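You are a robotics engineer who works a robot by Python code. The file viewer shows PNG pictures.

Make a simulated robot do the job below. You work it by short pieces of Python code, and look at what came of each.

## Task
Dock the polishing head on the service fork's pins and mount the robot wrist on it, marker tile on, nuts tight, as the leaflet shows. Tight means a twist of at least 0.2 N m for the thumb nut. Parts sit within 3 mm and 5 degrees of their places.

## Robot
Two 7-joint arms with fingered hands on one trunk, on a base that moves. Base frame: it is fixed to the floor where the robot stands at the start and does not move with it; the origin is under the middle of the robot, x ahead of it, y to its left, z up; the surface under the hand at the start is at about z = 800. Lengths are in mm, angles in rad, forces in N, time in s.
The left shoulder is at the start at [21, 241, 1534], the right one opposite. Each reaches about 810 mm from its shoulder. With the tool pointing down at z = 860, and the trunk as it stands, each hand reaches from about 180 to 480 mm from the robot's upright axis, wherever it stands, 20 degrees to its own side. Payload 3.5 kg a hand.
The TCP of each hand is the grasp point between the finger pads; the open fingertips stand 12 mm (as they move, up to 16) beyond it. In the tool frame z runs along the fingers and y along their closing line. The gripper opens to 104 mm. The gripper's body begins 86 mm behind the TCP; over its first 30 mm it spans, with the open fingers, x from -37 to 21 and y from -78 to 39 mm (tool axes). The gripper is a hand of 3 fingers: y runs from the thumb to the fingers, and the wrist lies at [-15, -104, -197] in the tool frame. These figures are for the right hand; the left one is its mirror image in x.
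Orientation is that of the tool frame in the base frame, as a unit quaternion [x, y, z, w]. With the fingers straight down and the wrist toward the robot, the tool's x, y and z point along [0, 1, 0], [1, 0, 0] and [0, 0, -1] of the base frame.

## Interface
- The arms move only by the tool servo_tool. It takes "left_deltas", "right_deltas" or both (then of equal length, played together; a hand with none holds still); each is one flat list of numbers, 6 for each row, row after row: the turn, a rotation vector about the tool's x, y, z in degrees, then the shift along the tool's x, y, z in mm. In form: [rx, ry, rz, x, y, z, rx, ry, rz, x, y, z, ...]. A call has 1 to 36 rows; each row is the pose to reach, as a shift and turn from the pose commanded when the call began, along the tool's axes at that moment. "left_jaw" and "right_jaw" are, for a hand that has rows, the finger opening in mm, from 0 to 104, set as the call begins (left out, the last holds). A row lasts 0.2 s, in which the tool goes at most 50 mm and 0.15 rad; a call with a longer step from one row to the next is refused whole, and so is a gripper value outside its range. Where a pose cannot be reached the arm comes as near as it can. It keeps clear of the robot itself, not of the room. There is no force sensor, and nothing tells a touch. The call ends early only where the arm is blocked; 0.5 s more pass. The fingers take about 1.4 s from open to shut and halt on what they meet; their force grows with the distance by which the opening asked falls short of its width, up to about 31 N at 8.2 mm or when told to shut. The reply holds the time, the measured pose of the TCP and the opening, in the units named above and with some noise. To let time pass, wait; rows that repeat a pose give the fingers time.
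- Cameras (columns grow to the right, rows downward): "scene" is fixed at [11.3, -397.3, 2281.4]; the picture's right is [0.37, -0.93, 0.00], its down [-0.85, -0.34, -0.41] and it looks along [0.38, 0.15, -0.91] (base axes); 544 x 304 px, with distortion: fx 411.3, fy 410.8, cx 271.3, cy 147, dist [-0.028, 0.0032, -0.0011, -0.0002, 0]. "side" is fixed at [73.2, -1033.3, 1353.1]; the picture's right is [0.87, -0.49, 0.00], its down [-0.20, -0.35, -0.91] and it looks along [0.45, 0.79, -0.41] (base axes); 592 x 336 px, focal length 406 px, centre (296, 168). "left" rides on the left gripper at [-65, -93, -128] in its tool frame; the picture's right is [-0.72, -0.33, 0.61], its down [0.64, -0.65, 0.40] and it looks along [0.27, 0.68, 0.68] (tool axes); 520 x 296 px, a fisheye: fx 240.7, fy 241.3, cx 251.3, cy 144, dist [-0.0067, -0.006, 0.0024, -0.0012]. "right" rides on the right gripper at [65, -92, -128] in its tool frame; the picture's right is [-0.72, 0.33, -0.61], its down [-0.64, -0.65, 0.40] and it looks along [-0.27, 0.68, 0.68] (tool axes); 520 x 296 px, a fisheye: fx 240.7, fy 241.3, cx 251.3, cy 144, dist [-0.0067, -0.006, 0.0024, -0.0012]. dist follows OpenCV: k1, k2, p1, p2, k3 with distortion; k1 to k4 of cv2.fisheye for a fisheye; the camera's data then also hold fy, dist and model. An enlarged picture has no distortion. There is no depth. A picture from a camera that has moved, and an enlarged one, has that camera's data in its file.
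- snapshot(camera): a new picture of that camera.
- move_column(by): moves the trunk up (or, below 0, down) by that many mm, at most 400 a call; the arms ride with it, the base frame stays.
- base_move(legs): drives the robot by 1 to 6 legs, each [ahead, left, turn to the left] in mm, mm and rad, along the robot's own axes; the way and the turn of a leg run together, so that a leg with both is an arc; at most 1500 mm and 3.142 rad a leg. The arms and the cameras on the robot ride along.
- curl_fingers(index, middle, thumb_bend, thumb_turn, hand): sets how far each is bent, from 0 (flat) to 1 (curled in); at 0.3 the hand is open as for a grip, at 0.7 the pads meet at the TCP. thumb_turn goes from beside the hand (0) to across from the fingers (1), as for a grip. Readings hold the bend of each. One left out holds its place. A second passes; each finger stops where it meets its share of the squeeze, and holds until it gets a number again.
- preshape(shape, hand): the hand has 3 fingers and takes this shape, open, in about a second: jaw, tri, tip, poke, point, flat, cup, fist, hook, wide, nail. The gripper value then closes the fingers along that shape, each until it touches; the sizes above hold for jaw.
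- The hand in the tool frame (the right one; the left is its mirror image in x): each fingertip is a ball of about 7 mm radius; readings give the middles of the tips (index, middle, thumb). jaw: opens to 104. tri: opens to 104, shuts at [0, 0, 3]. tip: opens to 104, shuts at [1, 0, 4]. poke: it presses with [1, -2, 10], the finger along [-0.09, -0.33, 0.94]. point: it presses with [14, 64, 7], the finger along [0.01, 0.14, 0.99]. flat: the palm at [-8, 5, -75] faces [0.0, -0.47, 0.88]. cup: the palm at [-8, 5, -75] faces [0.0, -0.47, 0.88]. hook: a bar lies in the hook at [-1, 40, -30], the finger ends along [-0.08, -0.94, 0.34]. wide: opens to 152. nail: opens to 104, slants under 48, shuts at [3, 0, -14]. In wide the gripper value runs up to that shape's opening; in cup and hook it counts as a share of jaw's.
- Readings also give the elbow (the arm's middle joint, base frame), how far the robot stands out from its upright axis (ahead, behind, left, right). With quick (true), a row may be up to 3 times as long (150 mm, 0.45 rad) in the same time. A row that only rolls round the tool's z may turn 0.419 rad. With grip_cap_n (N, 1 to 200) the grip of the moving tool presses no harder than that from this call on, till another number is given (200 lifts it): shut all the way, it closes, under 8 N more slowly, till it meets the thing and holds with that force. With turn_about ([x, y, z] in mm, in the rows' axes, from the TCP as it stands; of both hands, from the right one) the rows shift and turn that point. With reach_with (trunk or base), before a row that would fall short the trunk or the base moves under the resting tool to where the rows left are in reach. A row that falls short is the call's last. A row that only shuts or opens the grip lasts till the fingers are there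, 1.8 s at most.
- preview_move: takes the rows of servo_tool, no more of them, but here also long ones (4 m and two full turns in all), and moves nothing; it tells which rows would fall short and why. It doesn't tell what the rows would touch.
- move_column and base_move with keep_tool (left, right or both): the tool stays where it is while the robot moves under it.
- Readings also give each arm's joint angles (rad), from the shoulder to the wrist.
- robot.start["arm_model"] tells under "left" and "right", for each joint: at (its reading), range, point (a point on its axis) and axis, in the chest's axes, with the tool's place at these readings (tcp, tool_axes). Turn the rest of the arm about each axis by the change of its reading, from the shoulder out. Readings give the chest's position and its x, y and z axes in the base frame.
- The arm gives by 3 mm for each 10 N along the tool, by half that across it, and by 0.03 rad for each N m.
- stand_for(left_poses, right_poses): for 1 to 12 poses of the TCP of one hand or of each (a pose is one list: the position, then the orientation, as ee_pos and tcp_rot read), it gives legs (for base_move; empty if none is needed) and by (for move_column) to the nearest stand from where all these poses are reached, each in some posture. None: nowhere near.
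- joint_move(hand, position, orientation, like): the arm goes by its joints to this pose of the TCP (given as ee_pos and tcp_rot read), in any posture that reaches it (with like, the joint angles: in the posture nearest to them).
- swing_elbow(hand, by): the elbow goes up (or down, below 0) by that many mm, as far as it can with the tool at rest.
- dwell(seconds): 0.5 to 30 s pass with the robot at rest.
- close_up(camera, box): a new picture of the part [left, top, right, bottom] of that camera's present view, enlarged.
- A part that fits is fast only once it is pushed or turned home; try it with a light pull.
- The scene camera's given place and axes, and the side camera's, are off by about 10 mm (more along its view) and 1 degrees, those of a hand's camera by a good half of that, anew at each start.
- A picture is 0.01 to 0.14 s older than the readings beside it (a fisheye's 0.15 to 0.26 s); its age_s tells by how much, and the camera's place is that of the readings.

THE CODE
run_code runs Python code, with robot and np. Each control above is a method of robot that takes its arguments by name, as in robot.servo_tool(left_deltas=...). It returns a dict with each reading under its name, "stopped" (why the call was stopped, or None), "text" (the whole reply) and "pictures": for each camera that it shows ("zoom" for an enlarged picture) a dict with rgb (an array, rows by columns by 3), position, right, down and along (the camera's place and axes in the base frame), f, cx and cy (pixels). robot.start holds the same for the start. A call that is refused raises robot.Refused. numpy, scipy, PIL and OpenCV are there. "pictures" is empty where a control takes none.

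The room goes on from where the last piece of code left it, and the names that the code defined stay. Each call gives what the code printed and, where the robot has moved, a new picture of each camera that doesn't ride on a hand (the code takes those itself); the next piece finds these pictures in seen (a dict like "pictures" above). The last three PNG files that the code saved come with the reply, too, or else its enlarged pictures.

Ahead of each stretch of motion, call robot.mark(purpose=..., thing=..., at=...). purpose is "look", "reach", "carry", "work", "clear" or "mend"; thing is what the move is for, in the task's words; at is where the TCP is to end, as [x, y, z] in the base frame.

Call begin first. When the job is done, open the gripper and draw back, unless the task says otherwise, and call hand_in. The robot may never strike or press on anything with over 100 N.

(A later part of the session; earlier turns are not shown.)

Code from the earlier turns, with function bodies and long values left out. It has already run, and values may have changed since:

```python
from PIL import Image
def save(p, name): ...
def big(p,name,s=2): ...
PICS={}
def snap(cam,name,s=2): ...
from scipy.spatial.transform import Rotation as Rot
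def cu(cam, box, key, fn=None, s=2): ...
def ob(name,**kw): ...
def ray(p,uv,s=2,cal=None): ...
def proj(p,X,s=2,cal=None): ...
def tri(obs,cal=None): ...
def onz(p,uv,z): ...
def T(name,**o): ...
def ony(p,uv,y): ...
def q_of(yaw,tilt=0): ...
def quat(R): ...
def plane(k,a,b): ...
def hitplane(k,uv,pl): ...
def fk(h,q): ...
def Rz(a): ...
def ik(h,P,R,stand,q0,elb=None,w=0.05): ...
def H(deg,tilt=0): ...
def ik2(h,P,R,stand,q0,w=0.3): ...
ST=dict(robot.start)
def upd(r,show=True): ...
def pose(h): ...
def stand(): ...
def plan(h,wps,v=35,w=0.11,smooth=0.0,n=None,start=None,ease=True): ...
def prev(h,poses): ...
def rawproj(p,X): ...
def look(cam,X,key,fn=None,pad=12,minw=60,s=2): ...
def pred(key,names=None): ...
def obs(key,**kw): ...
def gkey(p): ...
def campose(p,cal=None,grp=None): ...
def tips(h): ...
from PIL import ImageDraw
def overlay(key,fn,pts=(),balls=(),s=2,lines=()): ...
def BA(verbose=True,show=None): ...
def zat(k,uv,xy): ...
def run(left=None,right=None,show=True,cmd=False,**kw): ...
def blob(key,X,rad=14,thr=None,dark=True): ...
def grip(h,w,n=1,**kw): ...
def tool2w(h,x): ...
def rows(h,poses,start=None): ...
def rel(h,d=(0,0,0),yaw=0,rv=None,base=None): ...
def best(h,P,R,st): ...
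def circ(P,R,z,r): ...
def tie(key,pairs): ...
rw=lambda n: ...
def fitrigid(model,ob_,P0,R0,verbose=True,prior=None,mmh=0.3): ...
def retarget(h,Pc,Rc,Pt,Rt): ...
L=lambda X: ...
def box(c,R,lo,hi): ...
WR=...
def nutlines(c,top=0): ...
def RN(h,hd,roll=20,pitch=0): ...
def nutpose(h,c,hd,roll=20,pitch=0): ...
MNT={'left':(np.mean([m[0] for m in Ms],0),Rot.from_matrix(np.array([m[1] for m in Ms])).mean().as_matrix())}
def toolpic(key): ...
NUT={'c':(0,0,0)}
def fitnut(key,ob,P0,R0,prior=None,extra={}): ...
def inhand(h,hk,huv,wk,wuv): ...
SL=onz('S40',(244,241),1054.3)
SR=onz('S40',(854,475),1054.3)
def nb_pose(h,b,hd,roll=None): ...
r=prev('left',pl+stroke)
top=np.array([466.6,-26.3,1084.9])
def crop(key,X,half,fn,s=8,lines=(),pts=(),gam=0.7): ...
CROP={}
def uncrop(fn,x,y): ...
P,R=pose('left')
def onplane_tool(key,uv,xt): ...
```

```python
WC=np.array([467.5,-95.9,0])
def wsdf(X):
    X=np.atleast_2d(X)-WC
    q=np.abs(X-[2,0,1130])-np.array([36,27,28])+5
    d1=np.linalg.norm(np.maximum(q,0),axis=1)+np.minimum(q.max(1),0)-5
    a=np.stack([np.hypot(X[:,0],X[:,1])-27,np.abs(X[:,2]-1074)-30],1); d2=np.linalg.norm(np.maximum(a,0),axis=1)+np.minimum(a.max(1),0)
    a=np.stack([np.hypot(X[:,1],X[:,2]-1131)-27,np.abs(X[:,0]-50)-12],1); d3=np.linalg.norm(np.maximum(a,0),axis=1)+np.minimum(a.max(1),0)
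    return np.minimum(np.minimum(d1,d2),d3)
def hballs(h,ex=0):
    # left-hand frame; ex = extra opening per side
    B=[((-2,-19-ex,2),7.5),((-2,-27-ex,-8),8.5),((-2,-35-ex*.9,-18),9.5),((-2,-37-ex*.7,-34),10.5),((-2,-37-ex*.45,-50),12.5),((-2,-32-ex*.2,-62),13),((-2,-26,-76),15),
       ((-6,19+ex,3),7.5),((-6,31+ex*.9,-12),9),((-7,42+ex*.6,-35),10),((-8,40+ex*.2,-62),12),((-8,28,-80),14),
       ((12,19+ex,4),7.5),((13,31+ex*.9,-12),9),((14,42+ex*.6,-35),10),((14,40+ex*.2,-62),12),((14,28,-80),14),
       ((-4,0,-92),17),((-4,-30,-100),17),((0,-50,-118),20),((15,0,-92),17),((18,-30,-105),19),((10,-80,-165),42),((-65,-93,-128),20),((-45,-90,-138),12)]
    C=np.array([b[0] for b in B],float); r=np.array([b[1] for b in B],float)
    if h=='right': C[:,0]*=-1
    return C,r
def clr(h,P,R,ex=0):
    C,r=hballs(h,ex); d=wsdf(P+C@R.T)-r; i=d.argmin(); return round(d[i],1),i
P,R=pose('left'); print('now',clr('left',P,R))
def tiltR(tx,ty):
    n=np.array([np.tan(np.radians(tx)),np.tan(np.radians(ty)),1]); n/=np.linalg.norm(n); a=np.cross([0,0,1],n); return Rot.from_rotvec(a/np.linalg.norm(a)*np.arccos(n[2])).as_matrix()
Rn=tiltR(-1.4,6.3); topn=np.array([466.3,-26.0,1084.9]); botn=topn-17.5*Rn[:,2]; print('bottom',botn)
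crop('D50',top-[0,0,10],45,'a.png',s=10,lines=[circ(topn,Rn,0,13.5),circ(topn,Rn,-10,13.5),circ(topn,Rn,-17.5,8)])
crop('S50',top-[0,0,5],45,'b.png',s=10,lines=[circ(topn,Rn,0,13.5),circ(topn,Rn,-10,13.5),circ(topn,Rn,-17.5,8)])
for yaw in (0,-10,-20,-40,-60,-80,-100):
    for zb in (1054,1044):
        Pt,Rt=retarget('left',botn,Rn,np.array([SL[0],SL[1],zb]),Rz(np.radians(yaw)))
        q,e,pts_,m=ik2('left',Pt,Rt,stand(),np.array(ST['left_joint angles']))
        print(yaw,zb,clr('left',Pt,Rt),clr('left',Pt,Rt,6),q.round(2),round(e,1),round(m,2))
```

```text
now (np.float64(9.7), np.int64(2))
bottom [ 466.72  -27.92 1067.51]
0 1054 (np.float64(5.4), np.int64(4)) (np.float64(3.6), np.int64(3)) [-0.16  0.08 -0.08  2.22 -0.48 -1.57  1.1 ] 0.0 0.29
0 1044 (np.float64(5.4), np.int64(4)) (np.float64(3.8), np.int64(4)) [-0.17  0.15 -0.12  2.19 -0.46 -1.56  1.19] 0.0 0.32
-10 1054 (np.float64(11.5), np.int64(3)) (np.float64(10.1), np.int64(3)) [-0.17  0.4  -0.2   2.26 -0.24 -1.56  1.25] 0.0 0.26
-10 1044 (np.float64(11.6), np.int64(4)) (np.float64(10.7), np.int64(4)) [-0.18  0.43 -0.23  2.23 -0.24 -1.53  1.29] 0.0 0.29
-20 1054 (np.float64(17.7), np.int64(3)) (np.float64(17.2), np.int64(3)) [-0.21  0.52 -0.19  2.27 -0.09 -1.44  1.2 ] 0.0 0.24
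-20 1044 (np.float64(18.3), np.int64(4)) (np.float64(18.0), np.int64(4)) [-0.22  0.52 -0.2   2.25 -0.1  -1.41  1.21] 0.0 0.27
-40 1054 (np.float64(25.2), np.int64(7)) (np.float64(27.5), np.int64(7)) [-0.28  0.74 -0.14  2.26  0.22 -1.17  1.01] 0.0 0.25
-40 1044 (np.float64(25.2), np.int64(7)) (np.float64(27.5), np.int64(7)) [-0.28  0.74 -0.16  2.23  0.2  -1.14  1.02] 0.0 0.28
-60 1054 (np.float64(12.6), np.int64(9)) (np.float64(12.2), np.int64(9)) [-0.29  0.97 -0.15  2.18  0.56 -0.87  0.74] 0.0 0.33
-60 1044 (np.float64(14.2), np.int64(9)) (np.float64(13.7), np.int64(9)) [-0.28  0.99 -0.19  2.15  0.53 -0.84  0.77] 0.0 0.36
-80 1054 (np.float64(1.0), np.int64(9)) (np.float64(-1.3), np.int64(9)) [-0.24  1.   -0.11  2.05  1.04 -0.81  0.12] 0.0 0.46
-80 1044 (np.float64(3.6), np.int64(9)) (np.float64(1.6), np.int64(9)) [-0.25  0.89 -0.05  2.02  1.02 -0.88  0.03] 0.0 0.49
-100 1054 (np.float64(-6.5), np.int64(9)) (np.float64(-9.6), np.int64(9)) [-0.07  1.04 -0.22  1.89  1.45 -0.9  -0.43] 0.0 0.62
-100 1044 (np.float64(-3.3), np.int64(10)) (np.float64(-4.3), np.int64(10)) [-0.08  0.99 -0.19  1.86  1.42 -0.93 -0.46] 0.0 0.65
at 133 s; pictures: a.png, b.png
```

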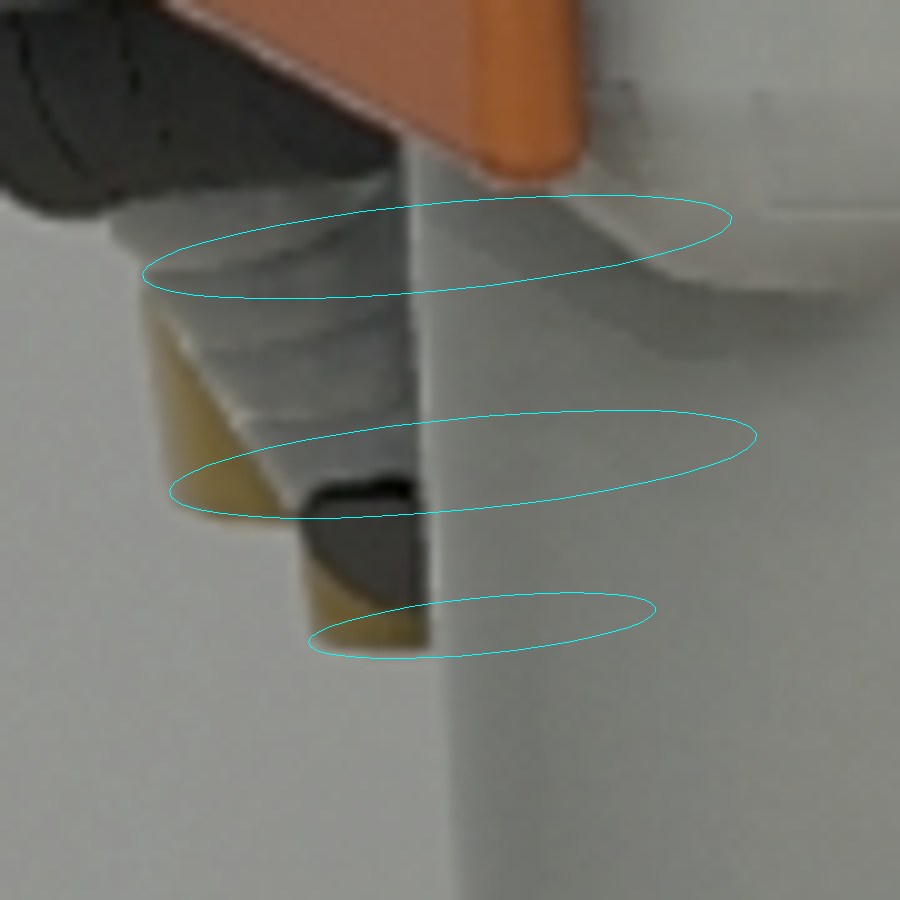

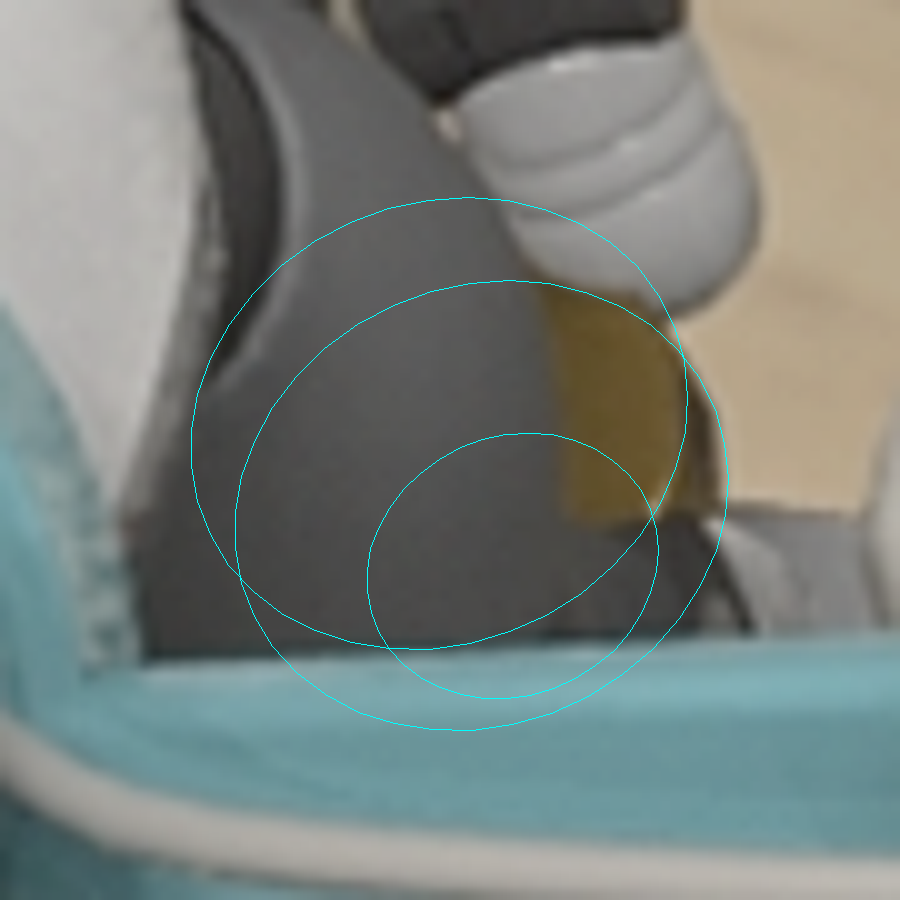

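```python
topn=np.array([466.3,-25.7,1084.9]); botn=topn-17.5*Rn[:,2]
Pt,Rt=retarget('left',botn,Rn,np.array([SL[0],SL[1],1056.5]),Rz(np.radians(-4)))
robot.mark(purpose='carry',thing='thumb nut',at=[float(x) for x in Pt])
P,R=pose('left'); NBt=R.T@(botn-P); NRt=R.T@Rn
run(left=plan('left',[(Pt,Rt)],v=4,w=0.04))
print(ST['left_fingertips'])
top=np.array([SL[0],SL[1],1074.0])
look('side',[top+[0,0,25],SL-[0,0,15]],'D51',None,pad=16,minw=90)
look('scene',[top+[0,0,25],SL-[0,0,15]],'S51',None,pad=16,minw=90)
look('left',[top+[0,0,25],SL-[0,0,15]],'L51',None,pad=50,minw=150)
crop('D51',top-[0,0,10],55,'a.png',s=8,lines=nutlines(top),pts=[SL])
crop('S51',top-[0,0,5],55,'b.png',s=8,lines=nutlines(top))
crop('L51',top,150,'c.png',s=3,lines=nutlines(top),gam=.6)
```

```text
t 134.0 stopped None
left [ 472.7  -32.5 1071.9] hd 35.97 z [ 16.7 -14.  -97.6] w 16.8 q [-0.13  0.37 -0.23  2.25 -0.31 -1.63  1.33] elb [ 155.  131. 1170.]
right [ 204.7 -606.9 1113.8] hd -20.11 z [   0.    0. -100.] w 103.9 q [ 0.02  1.55 -0.66  2.44  0.34 -0.92  1.34] elb [-118. -714. 1428.]
[[-6.0, 10.5, 2.8], [9.5, 16.6, 3.3], [-0.3, -15.9, 2.8]]
at 134 s; pictures: scene, side, a.png, b.png, c.png
```

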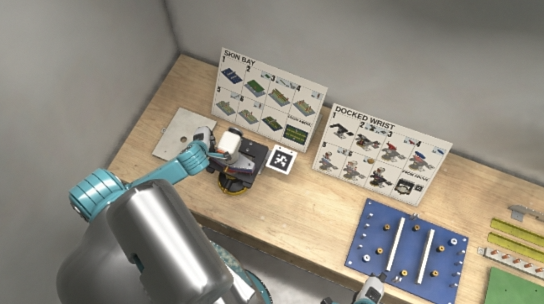

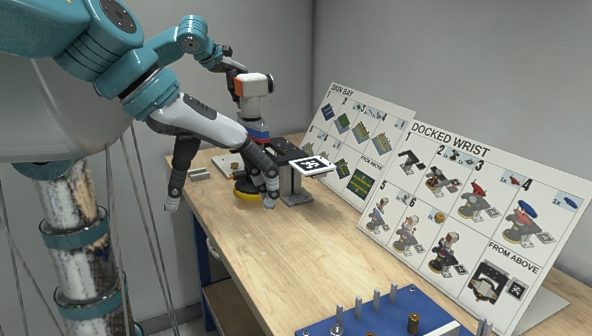

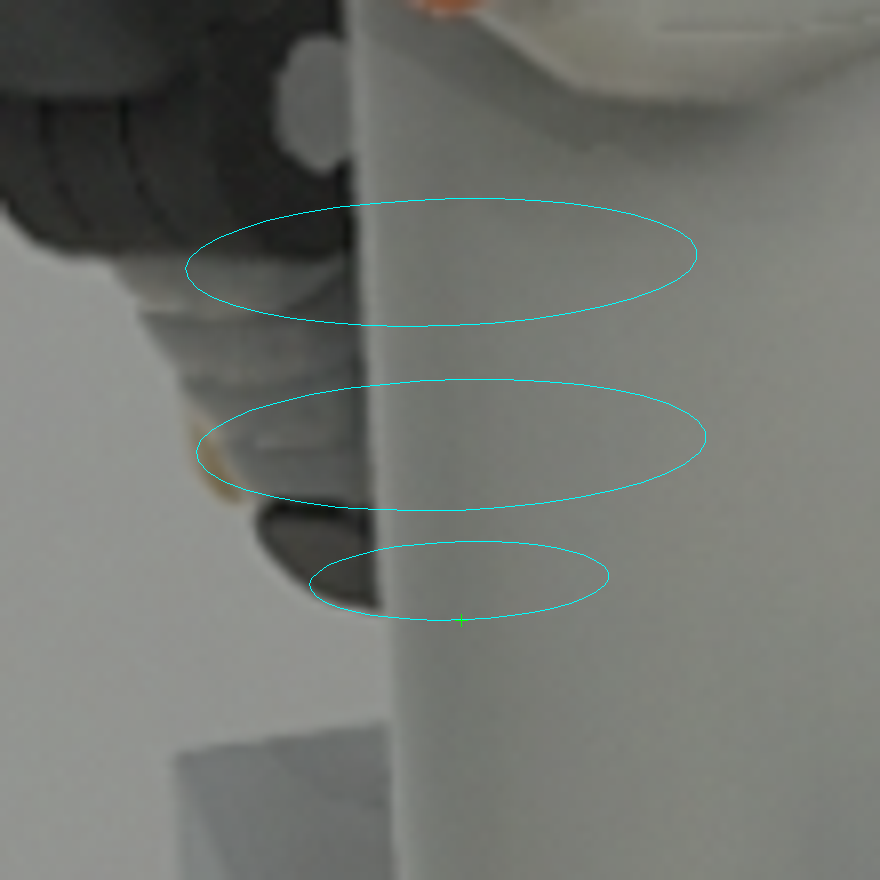

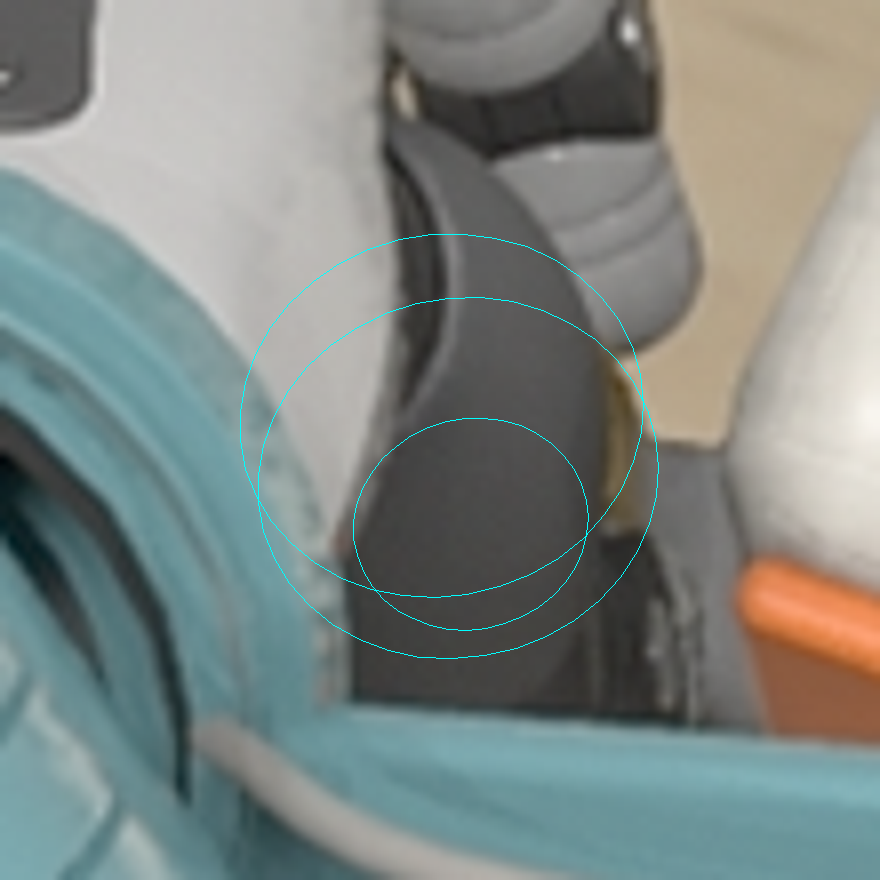

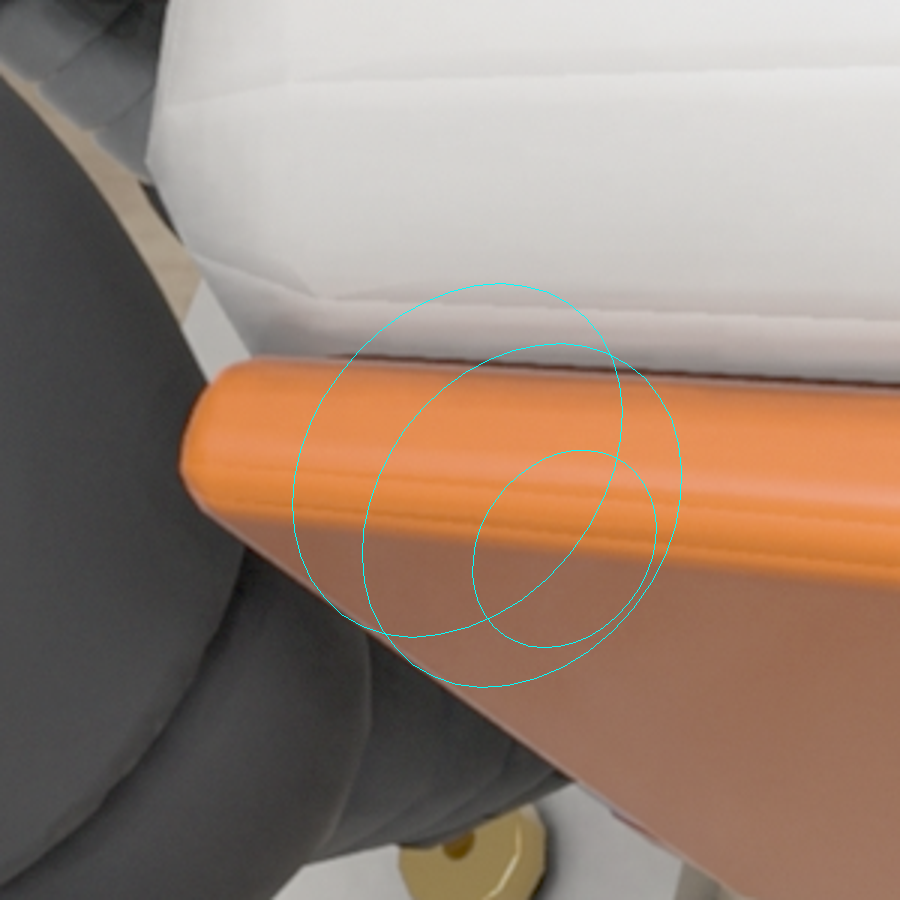

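```python
def lookn(cam,X,key,n=6,**kw):
    q=look(cam,X,key,None,**kw); acc=[np.asarray(q['rgb'],float)]
    for i in range(n-1): acc.append(np.asarray(look(cam,X,key,None,**kw)['rgb'],float))
    acc=[a for a in acc if a.shape==acc[-1].shape]
    PICS[key]['rgb']=np.mean(acc,0); return PICS[key]
lookn('side',[top-[0,0,8]],'D52',pad=10,minw=70)
lookn('scene',[top-[0,0,5]],'S52',pad=10,minw=70)
crop('D52',top-[4,0,10],55,'a.png',s=8,gam=.6)
crop('S52',top-[0,0,5],55,'b.png',s=8,gam=.6)
r=robot.snapshot(camera='side'); print(r['left_fingertips'],r['left_bend'],r['time_s'])
```

```text
Traceback (most recent call last):
  File "code96", line 10, in <module>
    r=robot.snapshot(camera='side'); print(r['left_fingertips'],r['left_bend'],r['time_s'])
                                           ~^^^^^^^^^^^^^^^^^^^
KeyError: 'left_fingertips'
at 134 s; pictures: a.png, b.png
```

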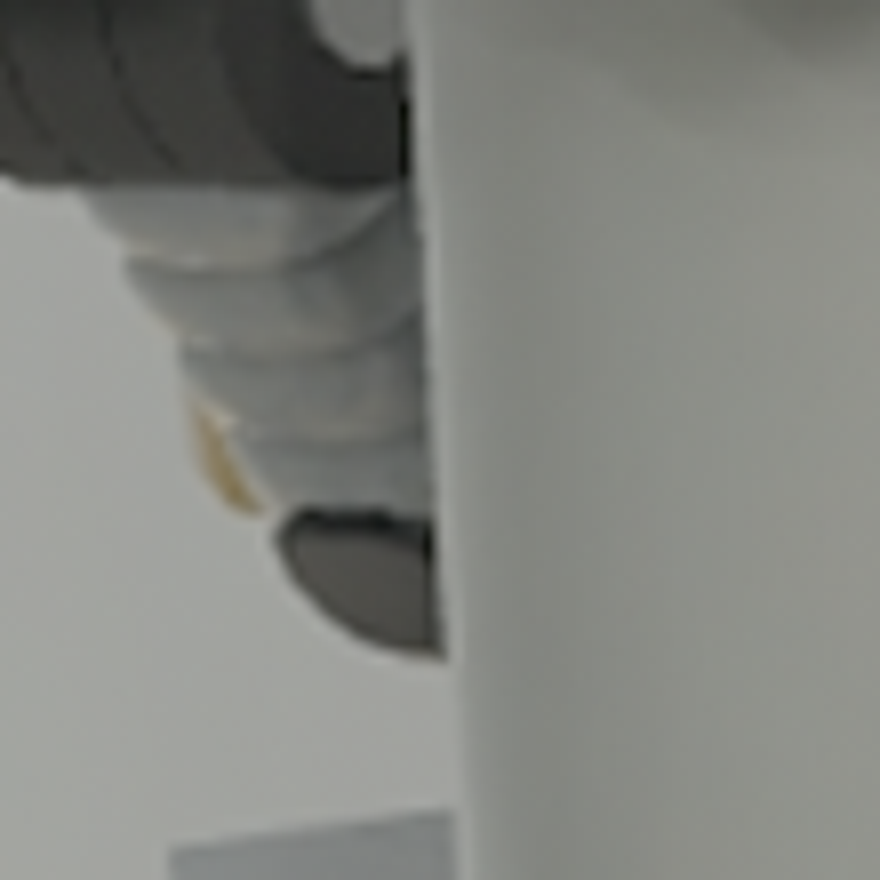

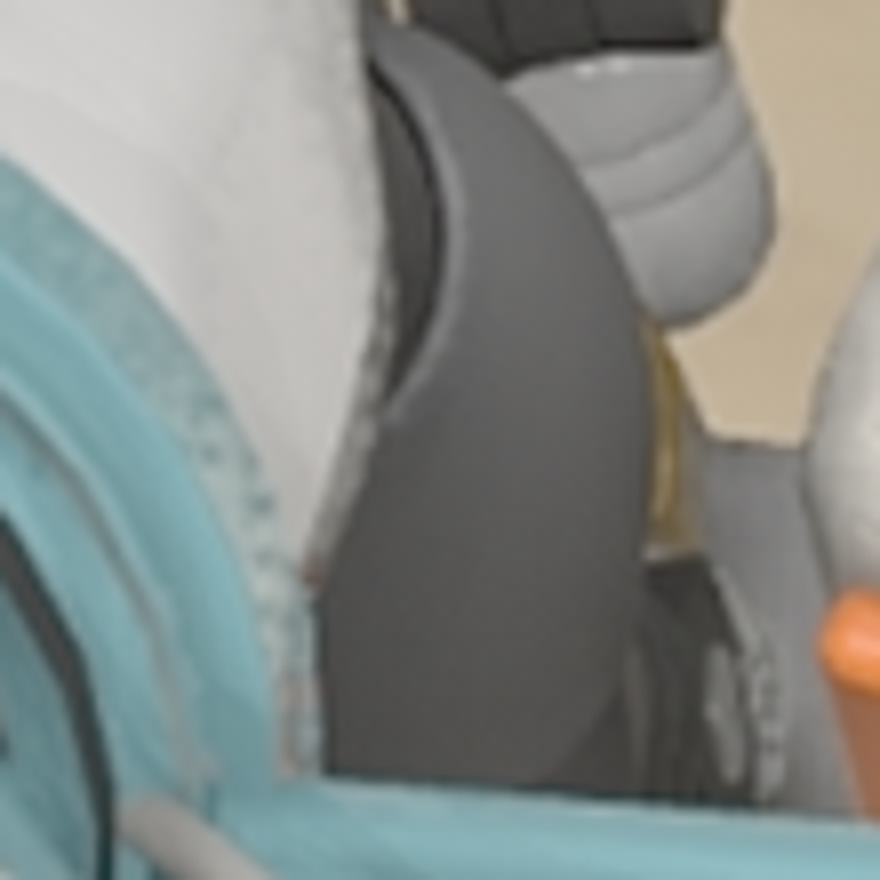

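```python
P,R=pose('left'); c=np.array([SL[0],SL[1],1074.0])
for yaw in (0,-10,-15,-20,-25,-30):
    Pt,Rt=retarget('left',c,np.eye(3),c,Rz(np.radians(yaw)))
    o=Pt+Rt@MNT['left'][0]; ds=[]
    for X in circ(c,np.eye(3),0,13.5)[::4]:
        ds.append(wsdf(o+np.outer(np.linspace(0,1,60),X-o)).min())
    print(yaw,o.round(),np.round(ds))
```

```text
0 [ 414. -120. 1207.] [-10.  -7.  -5.  -2.  -1.  -2.  -5.  -8. -10. -11.]
-10 [ 399. -109. 1207.] [-2.  1.  5.  8.  9.  7.  3. -1. -4. -4.]
-15 [ 392. -102. 1207.] [ 3.  6. 10. 13. 14. 12.  7.  3.  0.  1.]
-20 [ 386.  -95. 1207.] [ 8. 12. 15. 18. 18. 16. 11.  7.  5.  6.]
-25 [ 380.  -88. 1207.] [13. 17. 20. 23. 23. 20. 15. 11.  9. 10.]
-30 [ 375.  -80. 1207.] [17. 22. 25. 28. 27. 24. 19. 14. 13. 15.]
at 134 s; pictures: none, as the robot has not moved
```

```python
Pt,Rt=retarget('left',c,np.eye(3),c+[0,0,0.5],Rz(np.radians(-24)))
robot.mark(purpose='carry',thing='thumb nut',at=[float(x) for x in Pt])
run(left=plan('left',[(Pt,Rt)],v=6,w=0.13),grip_cap_n=8)
print(ST['left_fingertips'],ST['left_bend'])
top=c+[0,0,.5]
def views(n,top,dz=10):
    look('side',[top-[0,0,8]],f'D{n}',pad=10,minw=90)
    look('scene',[top-[0,0,5]],f'S{n}',pad=10,minw=90)
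    look('left',[top-[0,0,5]],f'L{n}',pad=50,minw=120)
    crop(f'D{n}',top-[0,0,dz],55,'a.png',s=8,lines=nutlines(top),pts=[SL,SR])
    crop(f'S{n}',top-[0,0,5],55,'b.png',s=8,lines=nutlines(top))
    crop(f'L{n}',top,150,'c.png',s=3,lines=nutlines(top),gam=.6)
views(53,top)
```

```text
t 135.6 stopped None
left [ 469.8  -32.7 1075. ] hd 12.12 z [  9.9 -19.6 -97.6] w 18.5 q [-0.23  0.61 -0.16  2.29  0.03 -1.33  1.13] elb [ 157.  196. 1204.]
right [ 204.7 -606.9 1113.7] hd -20.11 z [   0.1   -0.2 -100. ] w 103.9 q [ 0.02  1.55 -0.66  2.44  0.34 -0.92  1.34] elb [-118. -714. 1428.]
[[-6.0, 11.9, 2.6], [9.5, 16.6, 3.3], [-0.2, -16.4, 3.3]] [0.67, 0.63, 0.63, 1.0]
at 136 s; pictures: scene, side, a.png, b.png, c.png
```

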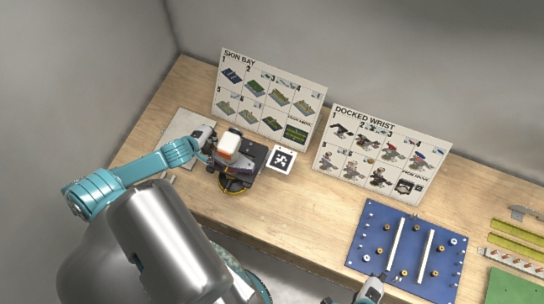

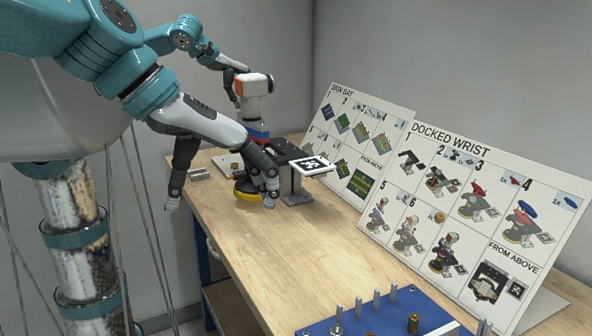

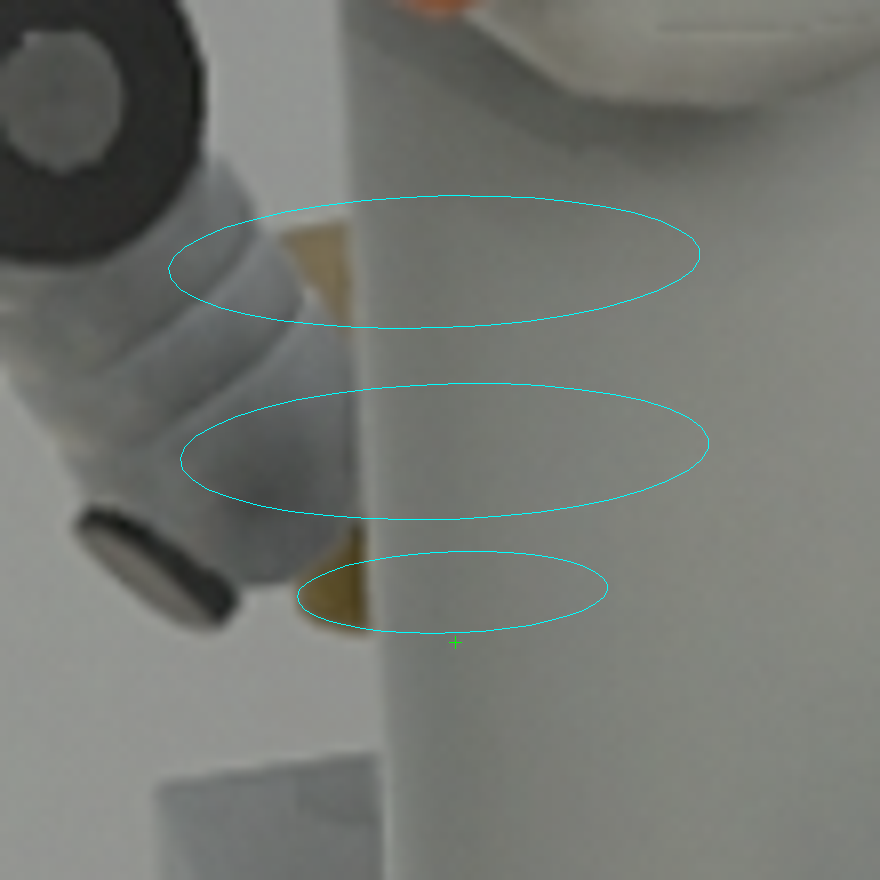

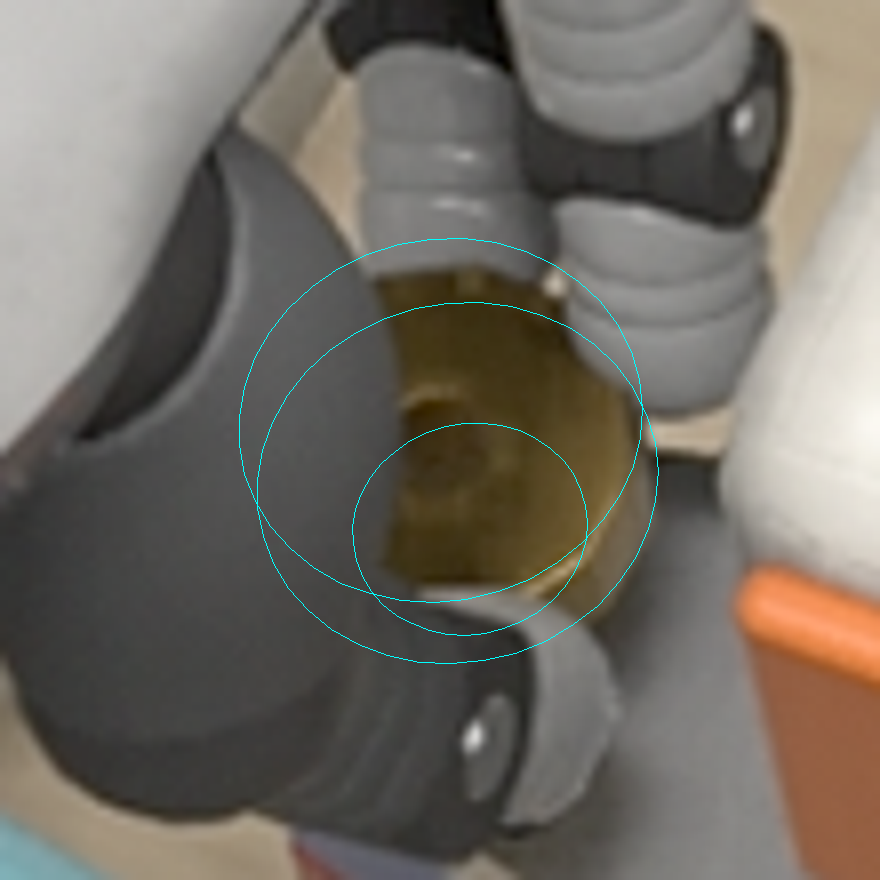

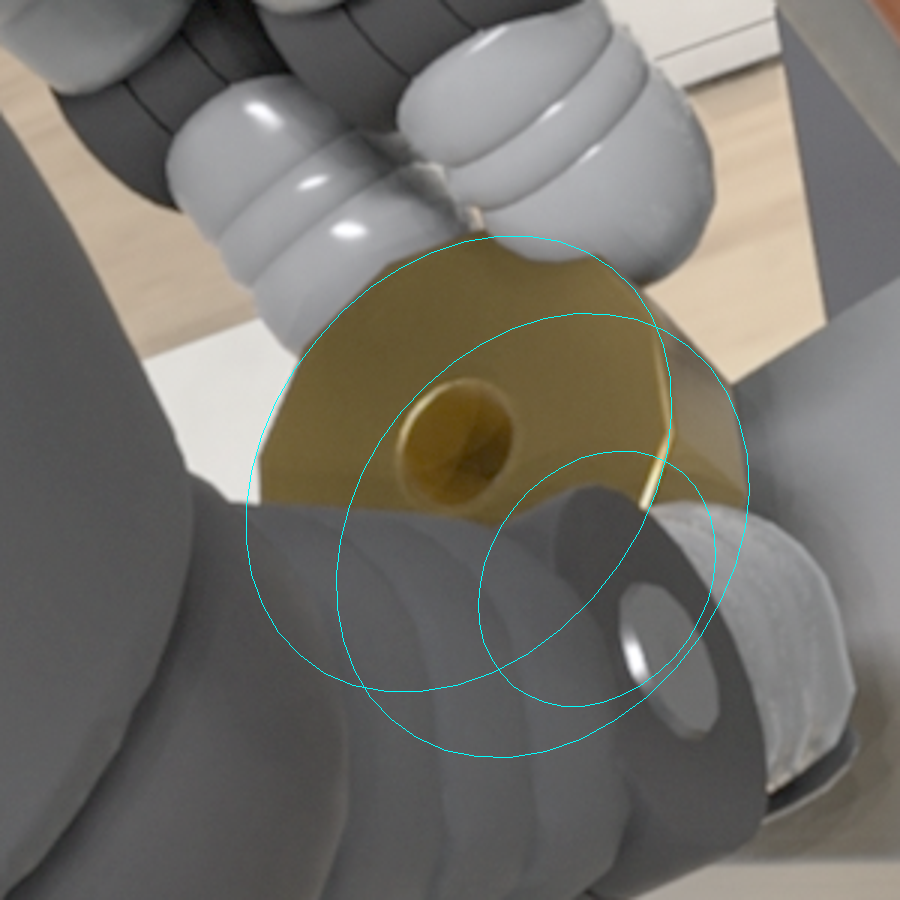

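```python
look('left',[top-[0,0,5]],'L54',pad=35,minw=90)
crop('L54',top,200,'c.png',s=3,gam=.6)
lookn('scene',[top-[0,0,5]],'S54',pad=10,minw=80)
crop('S54',top-[0,0,5],45,'b.png',s=10,gam=.6)
lookn('side',[top-[0,0,8]],'D54',pad=10,minw=80)
crop('D54',top-[0,0,10],45,'a.png',s=10,gam=.6)
```

```text
at 136 s; pictures: c.png, b.png, a.png
```

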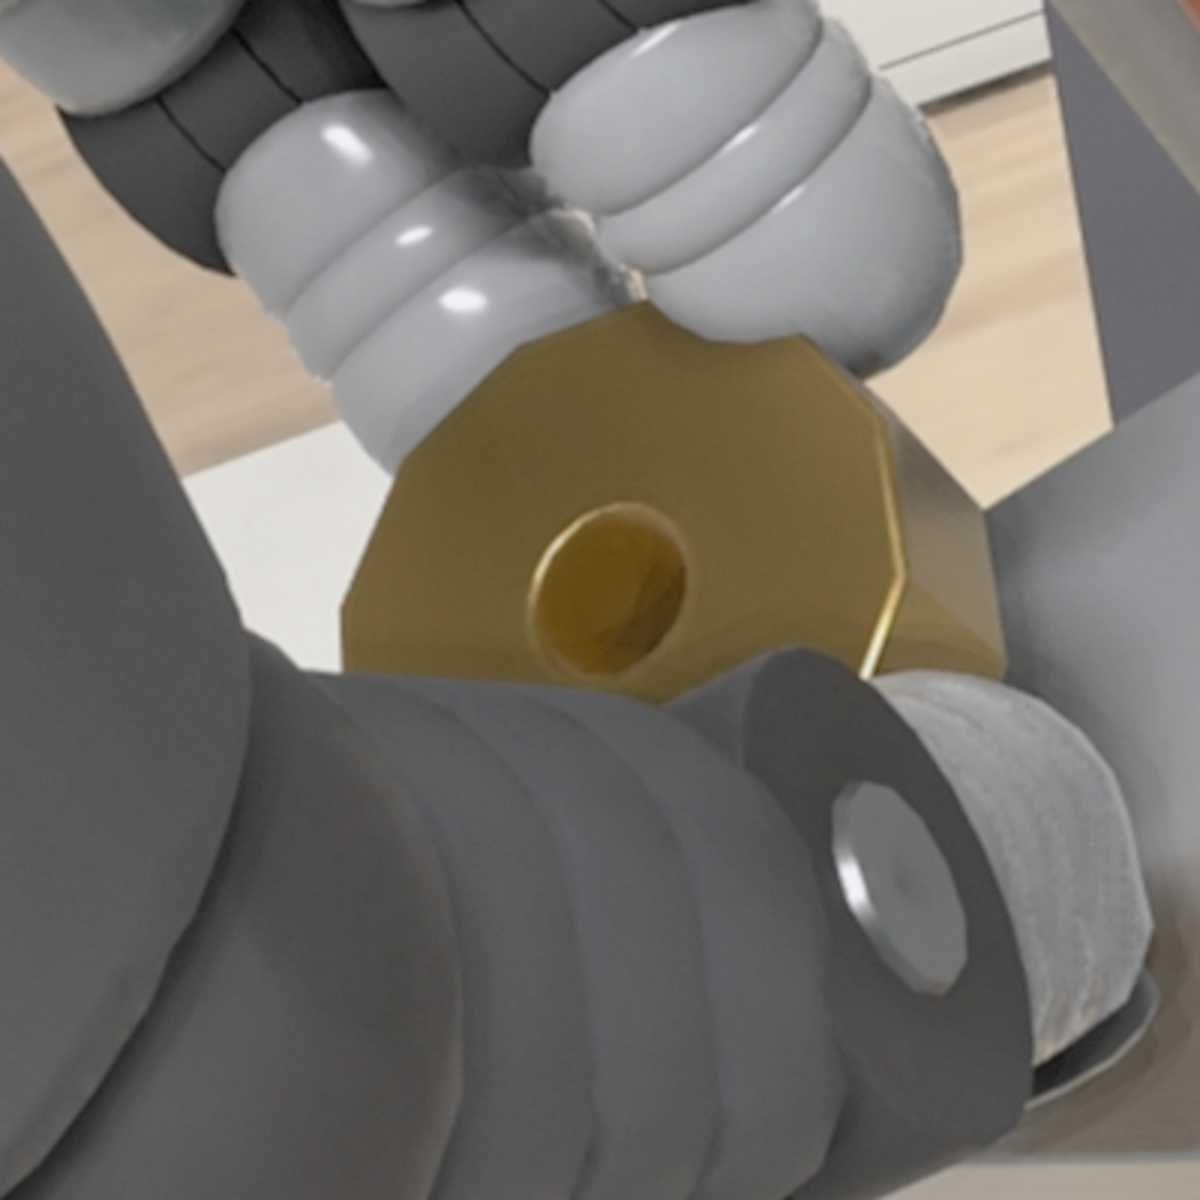

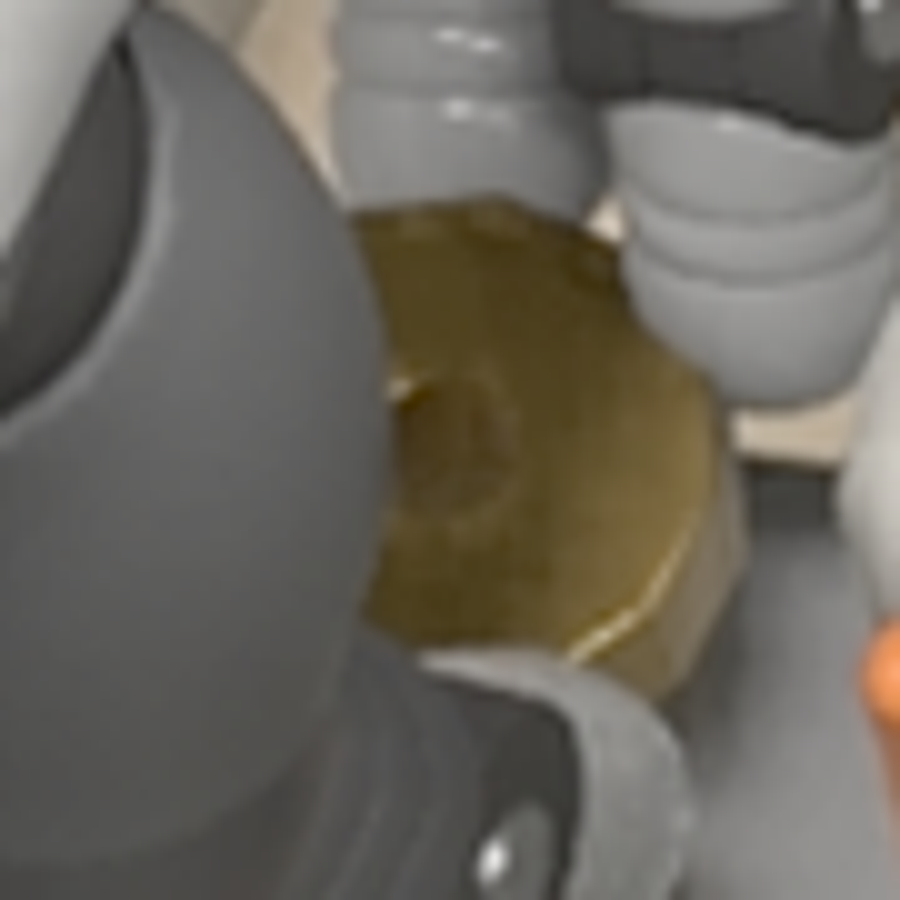

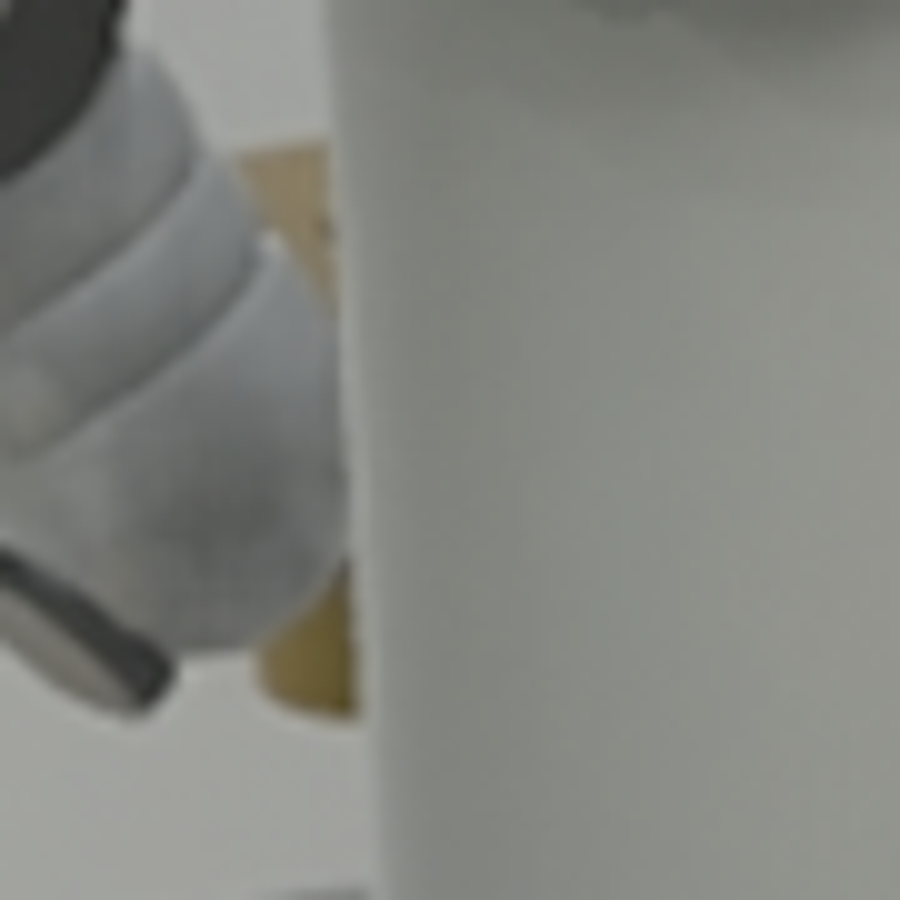

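```python
U=lambda fn,d:{k:uncrop(fn,*v) for k,v in d.items()}
obL=U('c.png',dict(c=(610,590),t0=(905,578),t1=(885,415),t4=(517,345),t5=(402,460),t6=(340,610),b0=(1007,665),b1=(988,510)))
Pn,Rn=fitnut('L54',obL,top,np.eye(3))
hS=uncrop('b.png',452,450)
for z in (1073.5,1074,1074.5): print(z,onz('S54',hS,z))
def nl(P,R): return [[P+R@np.array(NUT[f'{s}{i%12}']) for i in range(13)] for s in 'tb']+[circ(P,R,-17.5,8),circ(P,R,0,3.6)]
Pq=onz('S54',hS,1074.0)
crop('D54',top-[0,0,10],45,'a.png',s=10,gam=.6,lines=nl(Pq,Rn),pts=[SL])
crop('S54',top-[0,0,5],45,'b.png',s=10,gam=.6,lines=nl(Pq,Rn))
print('bottom',Pq-17.5*Rn[:,2],Pn-17.5*Rn[:,2])
```

```text
P [ 469.63  -27.89 1074.14] yaw -107.50 up [-3.33  0.63] res 1.2 sd [0.62 0.75 0.37] [0.46 0.3  0.68]
   L54 {'c': [1.0, 2.0], 't0': [-0.0, -2.0], 't1': [-1.0, 2.0], 't4': [0.0, -1.0], 't5': [0.0, -1.0], 't6': [-1.0, -0.0], 'b0': [2.0, -1.0], 'b1': [-1.0, 1.0]}
1073.5 [ 467.8   -28.53 1073.5 ]
1074 [ 467.61  -28.68 1074.  ]
1074.5 [ 467.42  -28.83 1074.5 ]
bottom [ 468.63  -28.87 1056.53] [ 470.64  -28.08 1056.67]
at 136 s; pictures: a.png, b.png
```

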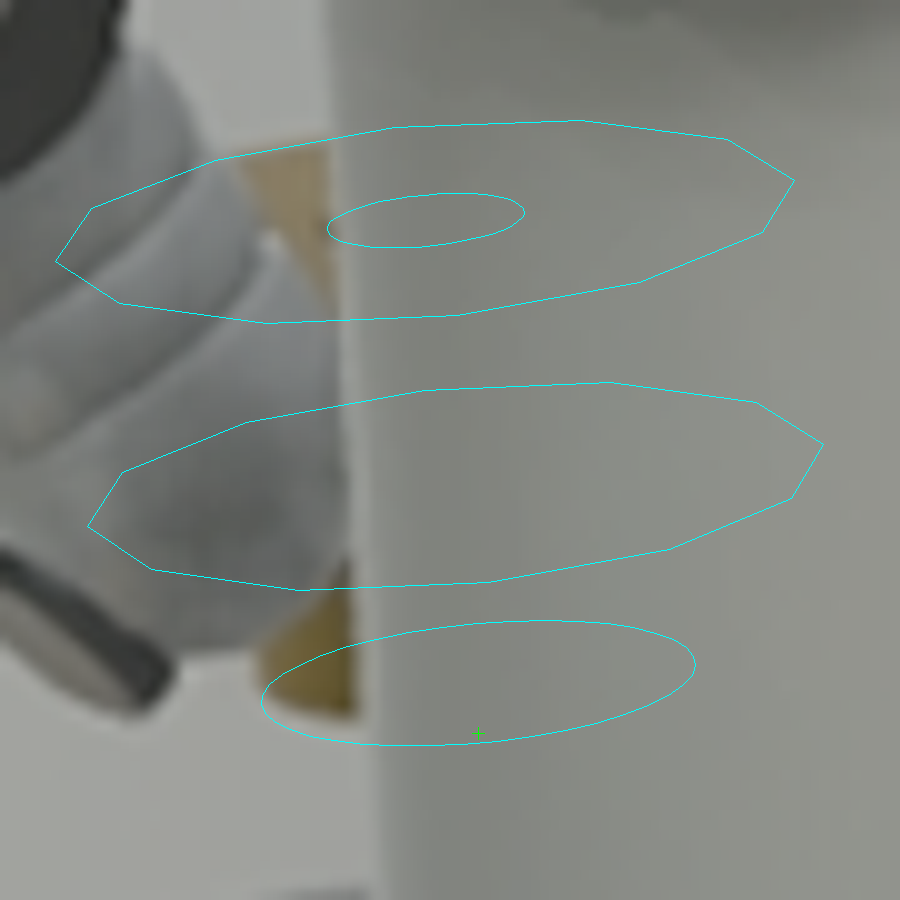

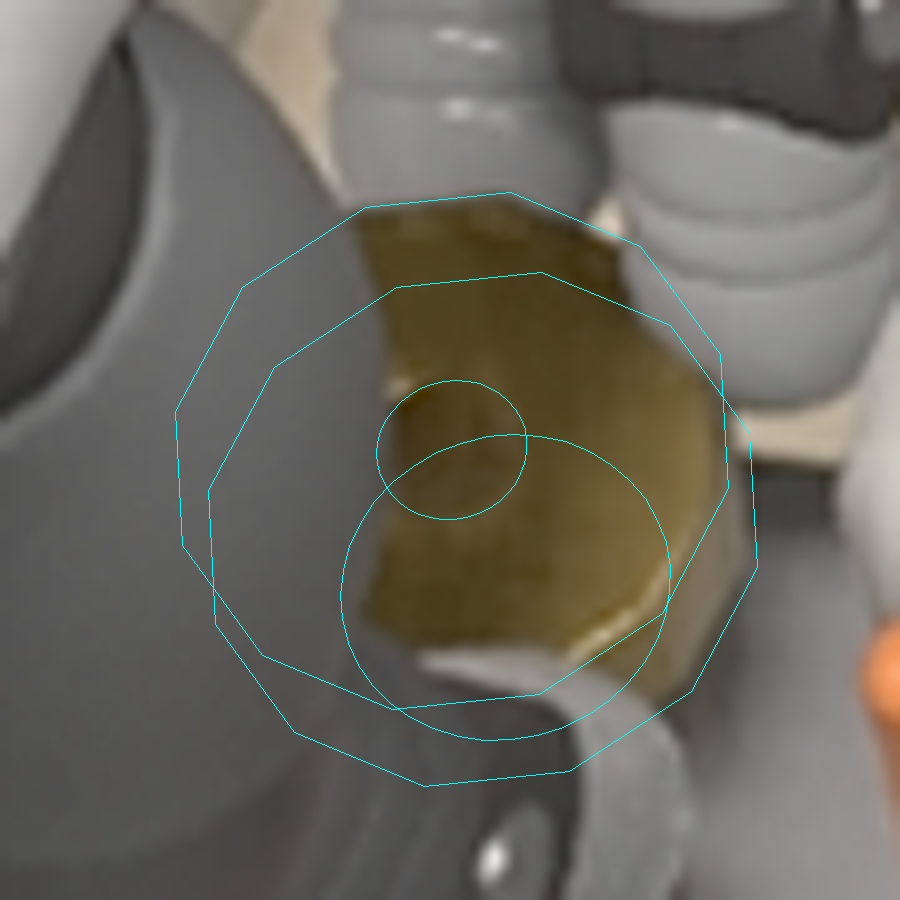

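```python
topn=np.array([467.4,-28.2,1074.0]); botn=topn-17.0*Rn[:,2]
Rn0=tiltR(-3.0,0.6)
w1=retarget('left',botn,Rn0,np.array([SL[0],SL[1],1055.5]),np.eye(3))
w2=retarget('left',botn,Rn0,np.array([SL[0],SL[1],1052.2]),np.eye(3))
robot.mark(purpose='carry',thing='thumb nut',at=[float(x) for x in w2[0]])
run(left=plan('left',[w1],n=2)+plan('left',[w2],n=3,start=w1,ease=False))
print(w2[0],ST['left_fingertips'],ST['left_bend'])
top=np.array([SL[0],SL[1],1069.2])
def nutlines(c,top=0): return [circ(c,np.eye(3),0,13.4),circ(c,np.eye(3),-10,13.4),circ(c,np.eye(3),-17,8),circ(c,np.eye(3),0,3.6)]
views(55,top)
```

```text
t 137.0 stopped None
left [ 472.6  -32.3 1068.1] hd 12.08 z [  4.2 -18.5 -98.2] w 18.0 q [-0.19  0.61 -0.17  2.25  0.09 -1.38  1.11] elb [ 167.  191. 1203.]
right [ 204.7 -606.9 1113.8] hd -20.11 z [   0.    0. -100.] w 103.9 q [ 0.02  1.55 -0.66  2.44  0.34 -0.92  1.34] elb [-118. -714. 1428.]
[ 471.32  -32.21 1070.03] [[-6.0, 11.9, 2.6], [11.0, 17.3, 3.2], [-0.2, -16.4, 3.3]] [0.67, 0.63, 0.63, 1.0]
at 137 s; pictures: scene, side, a.png, b.png, c.png
```

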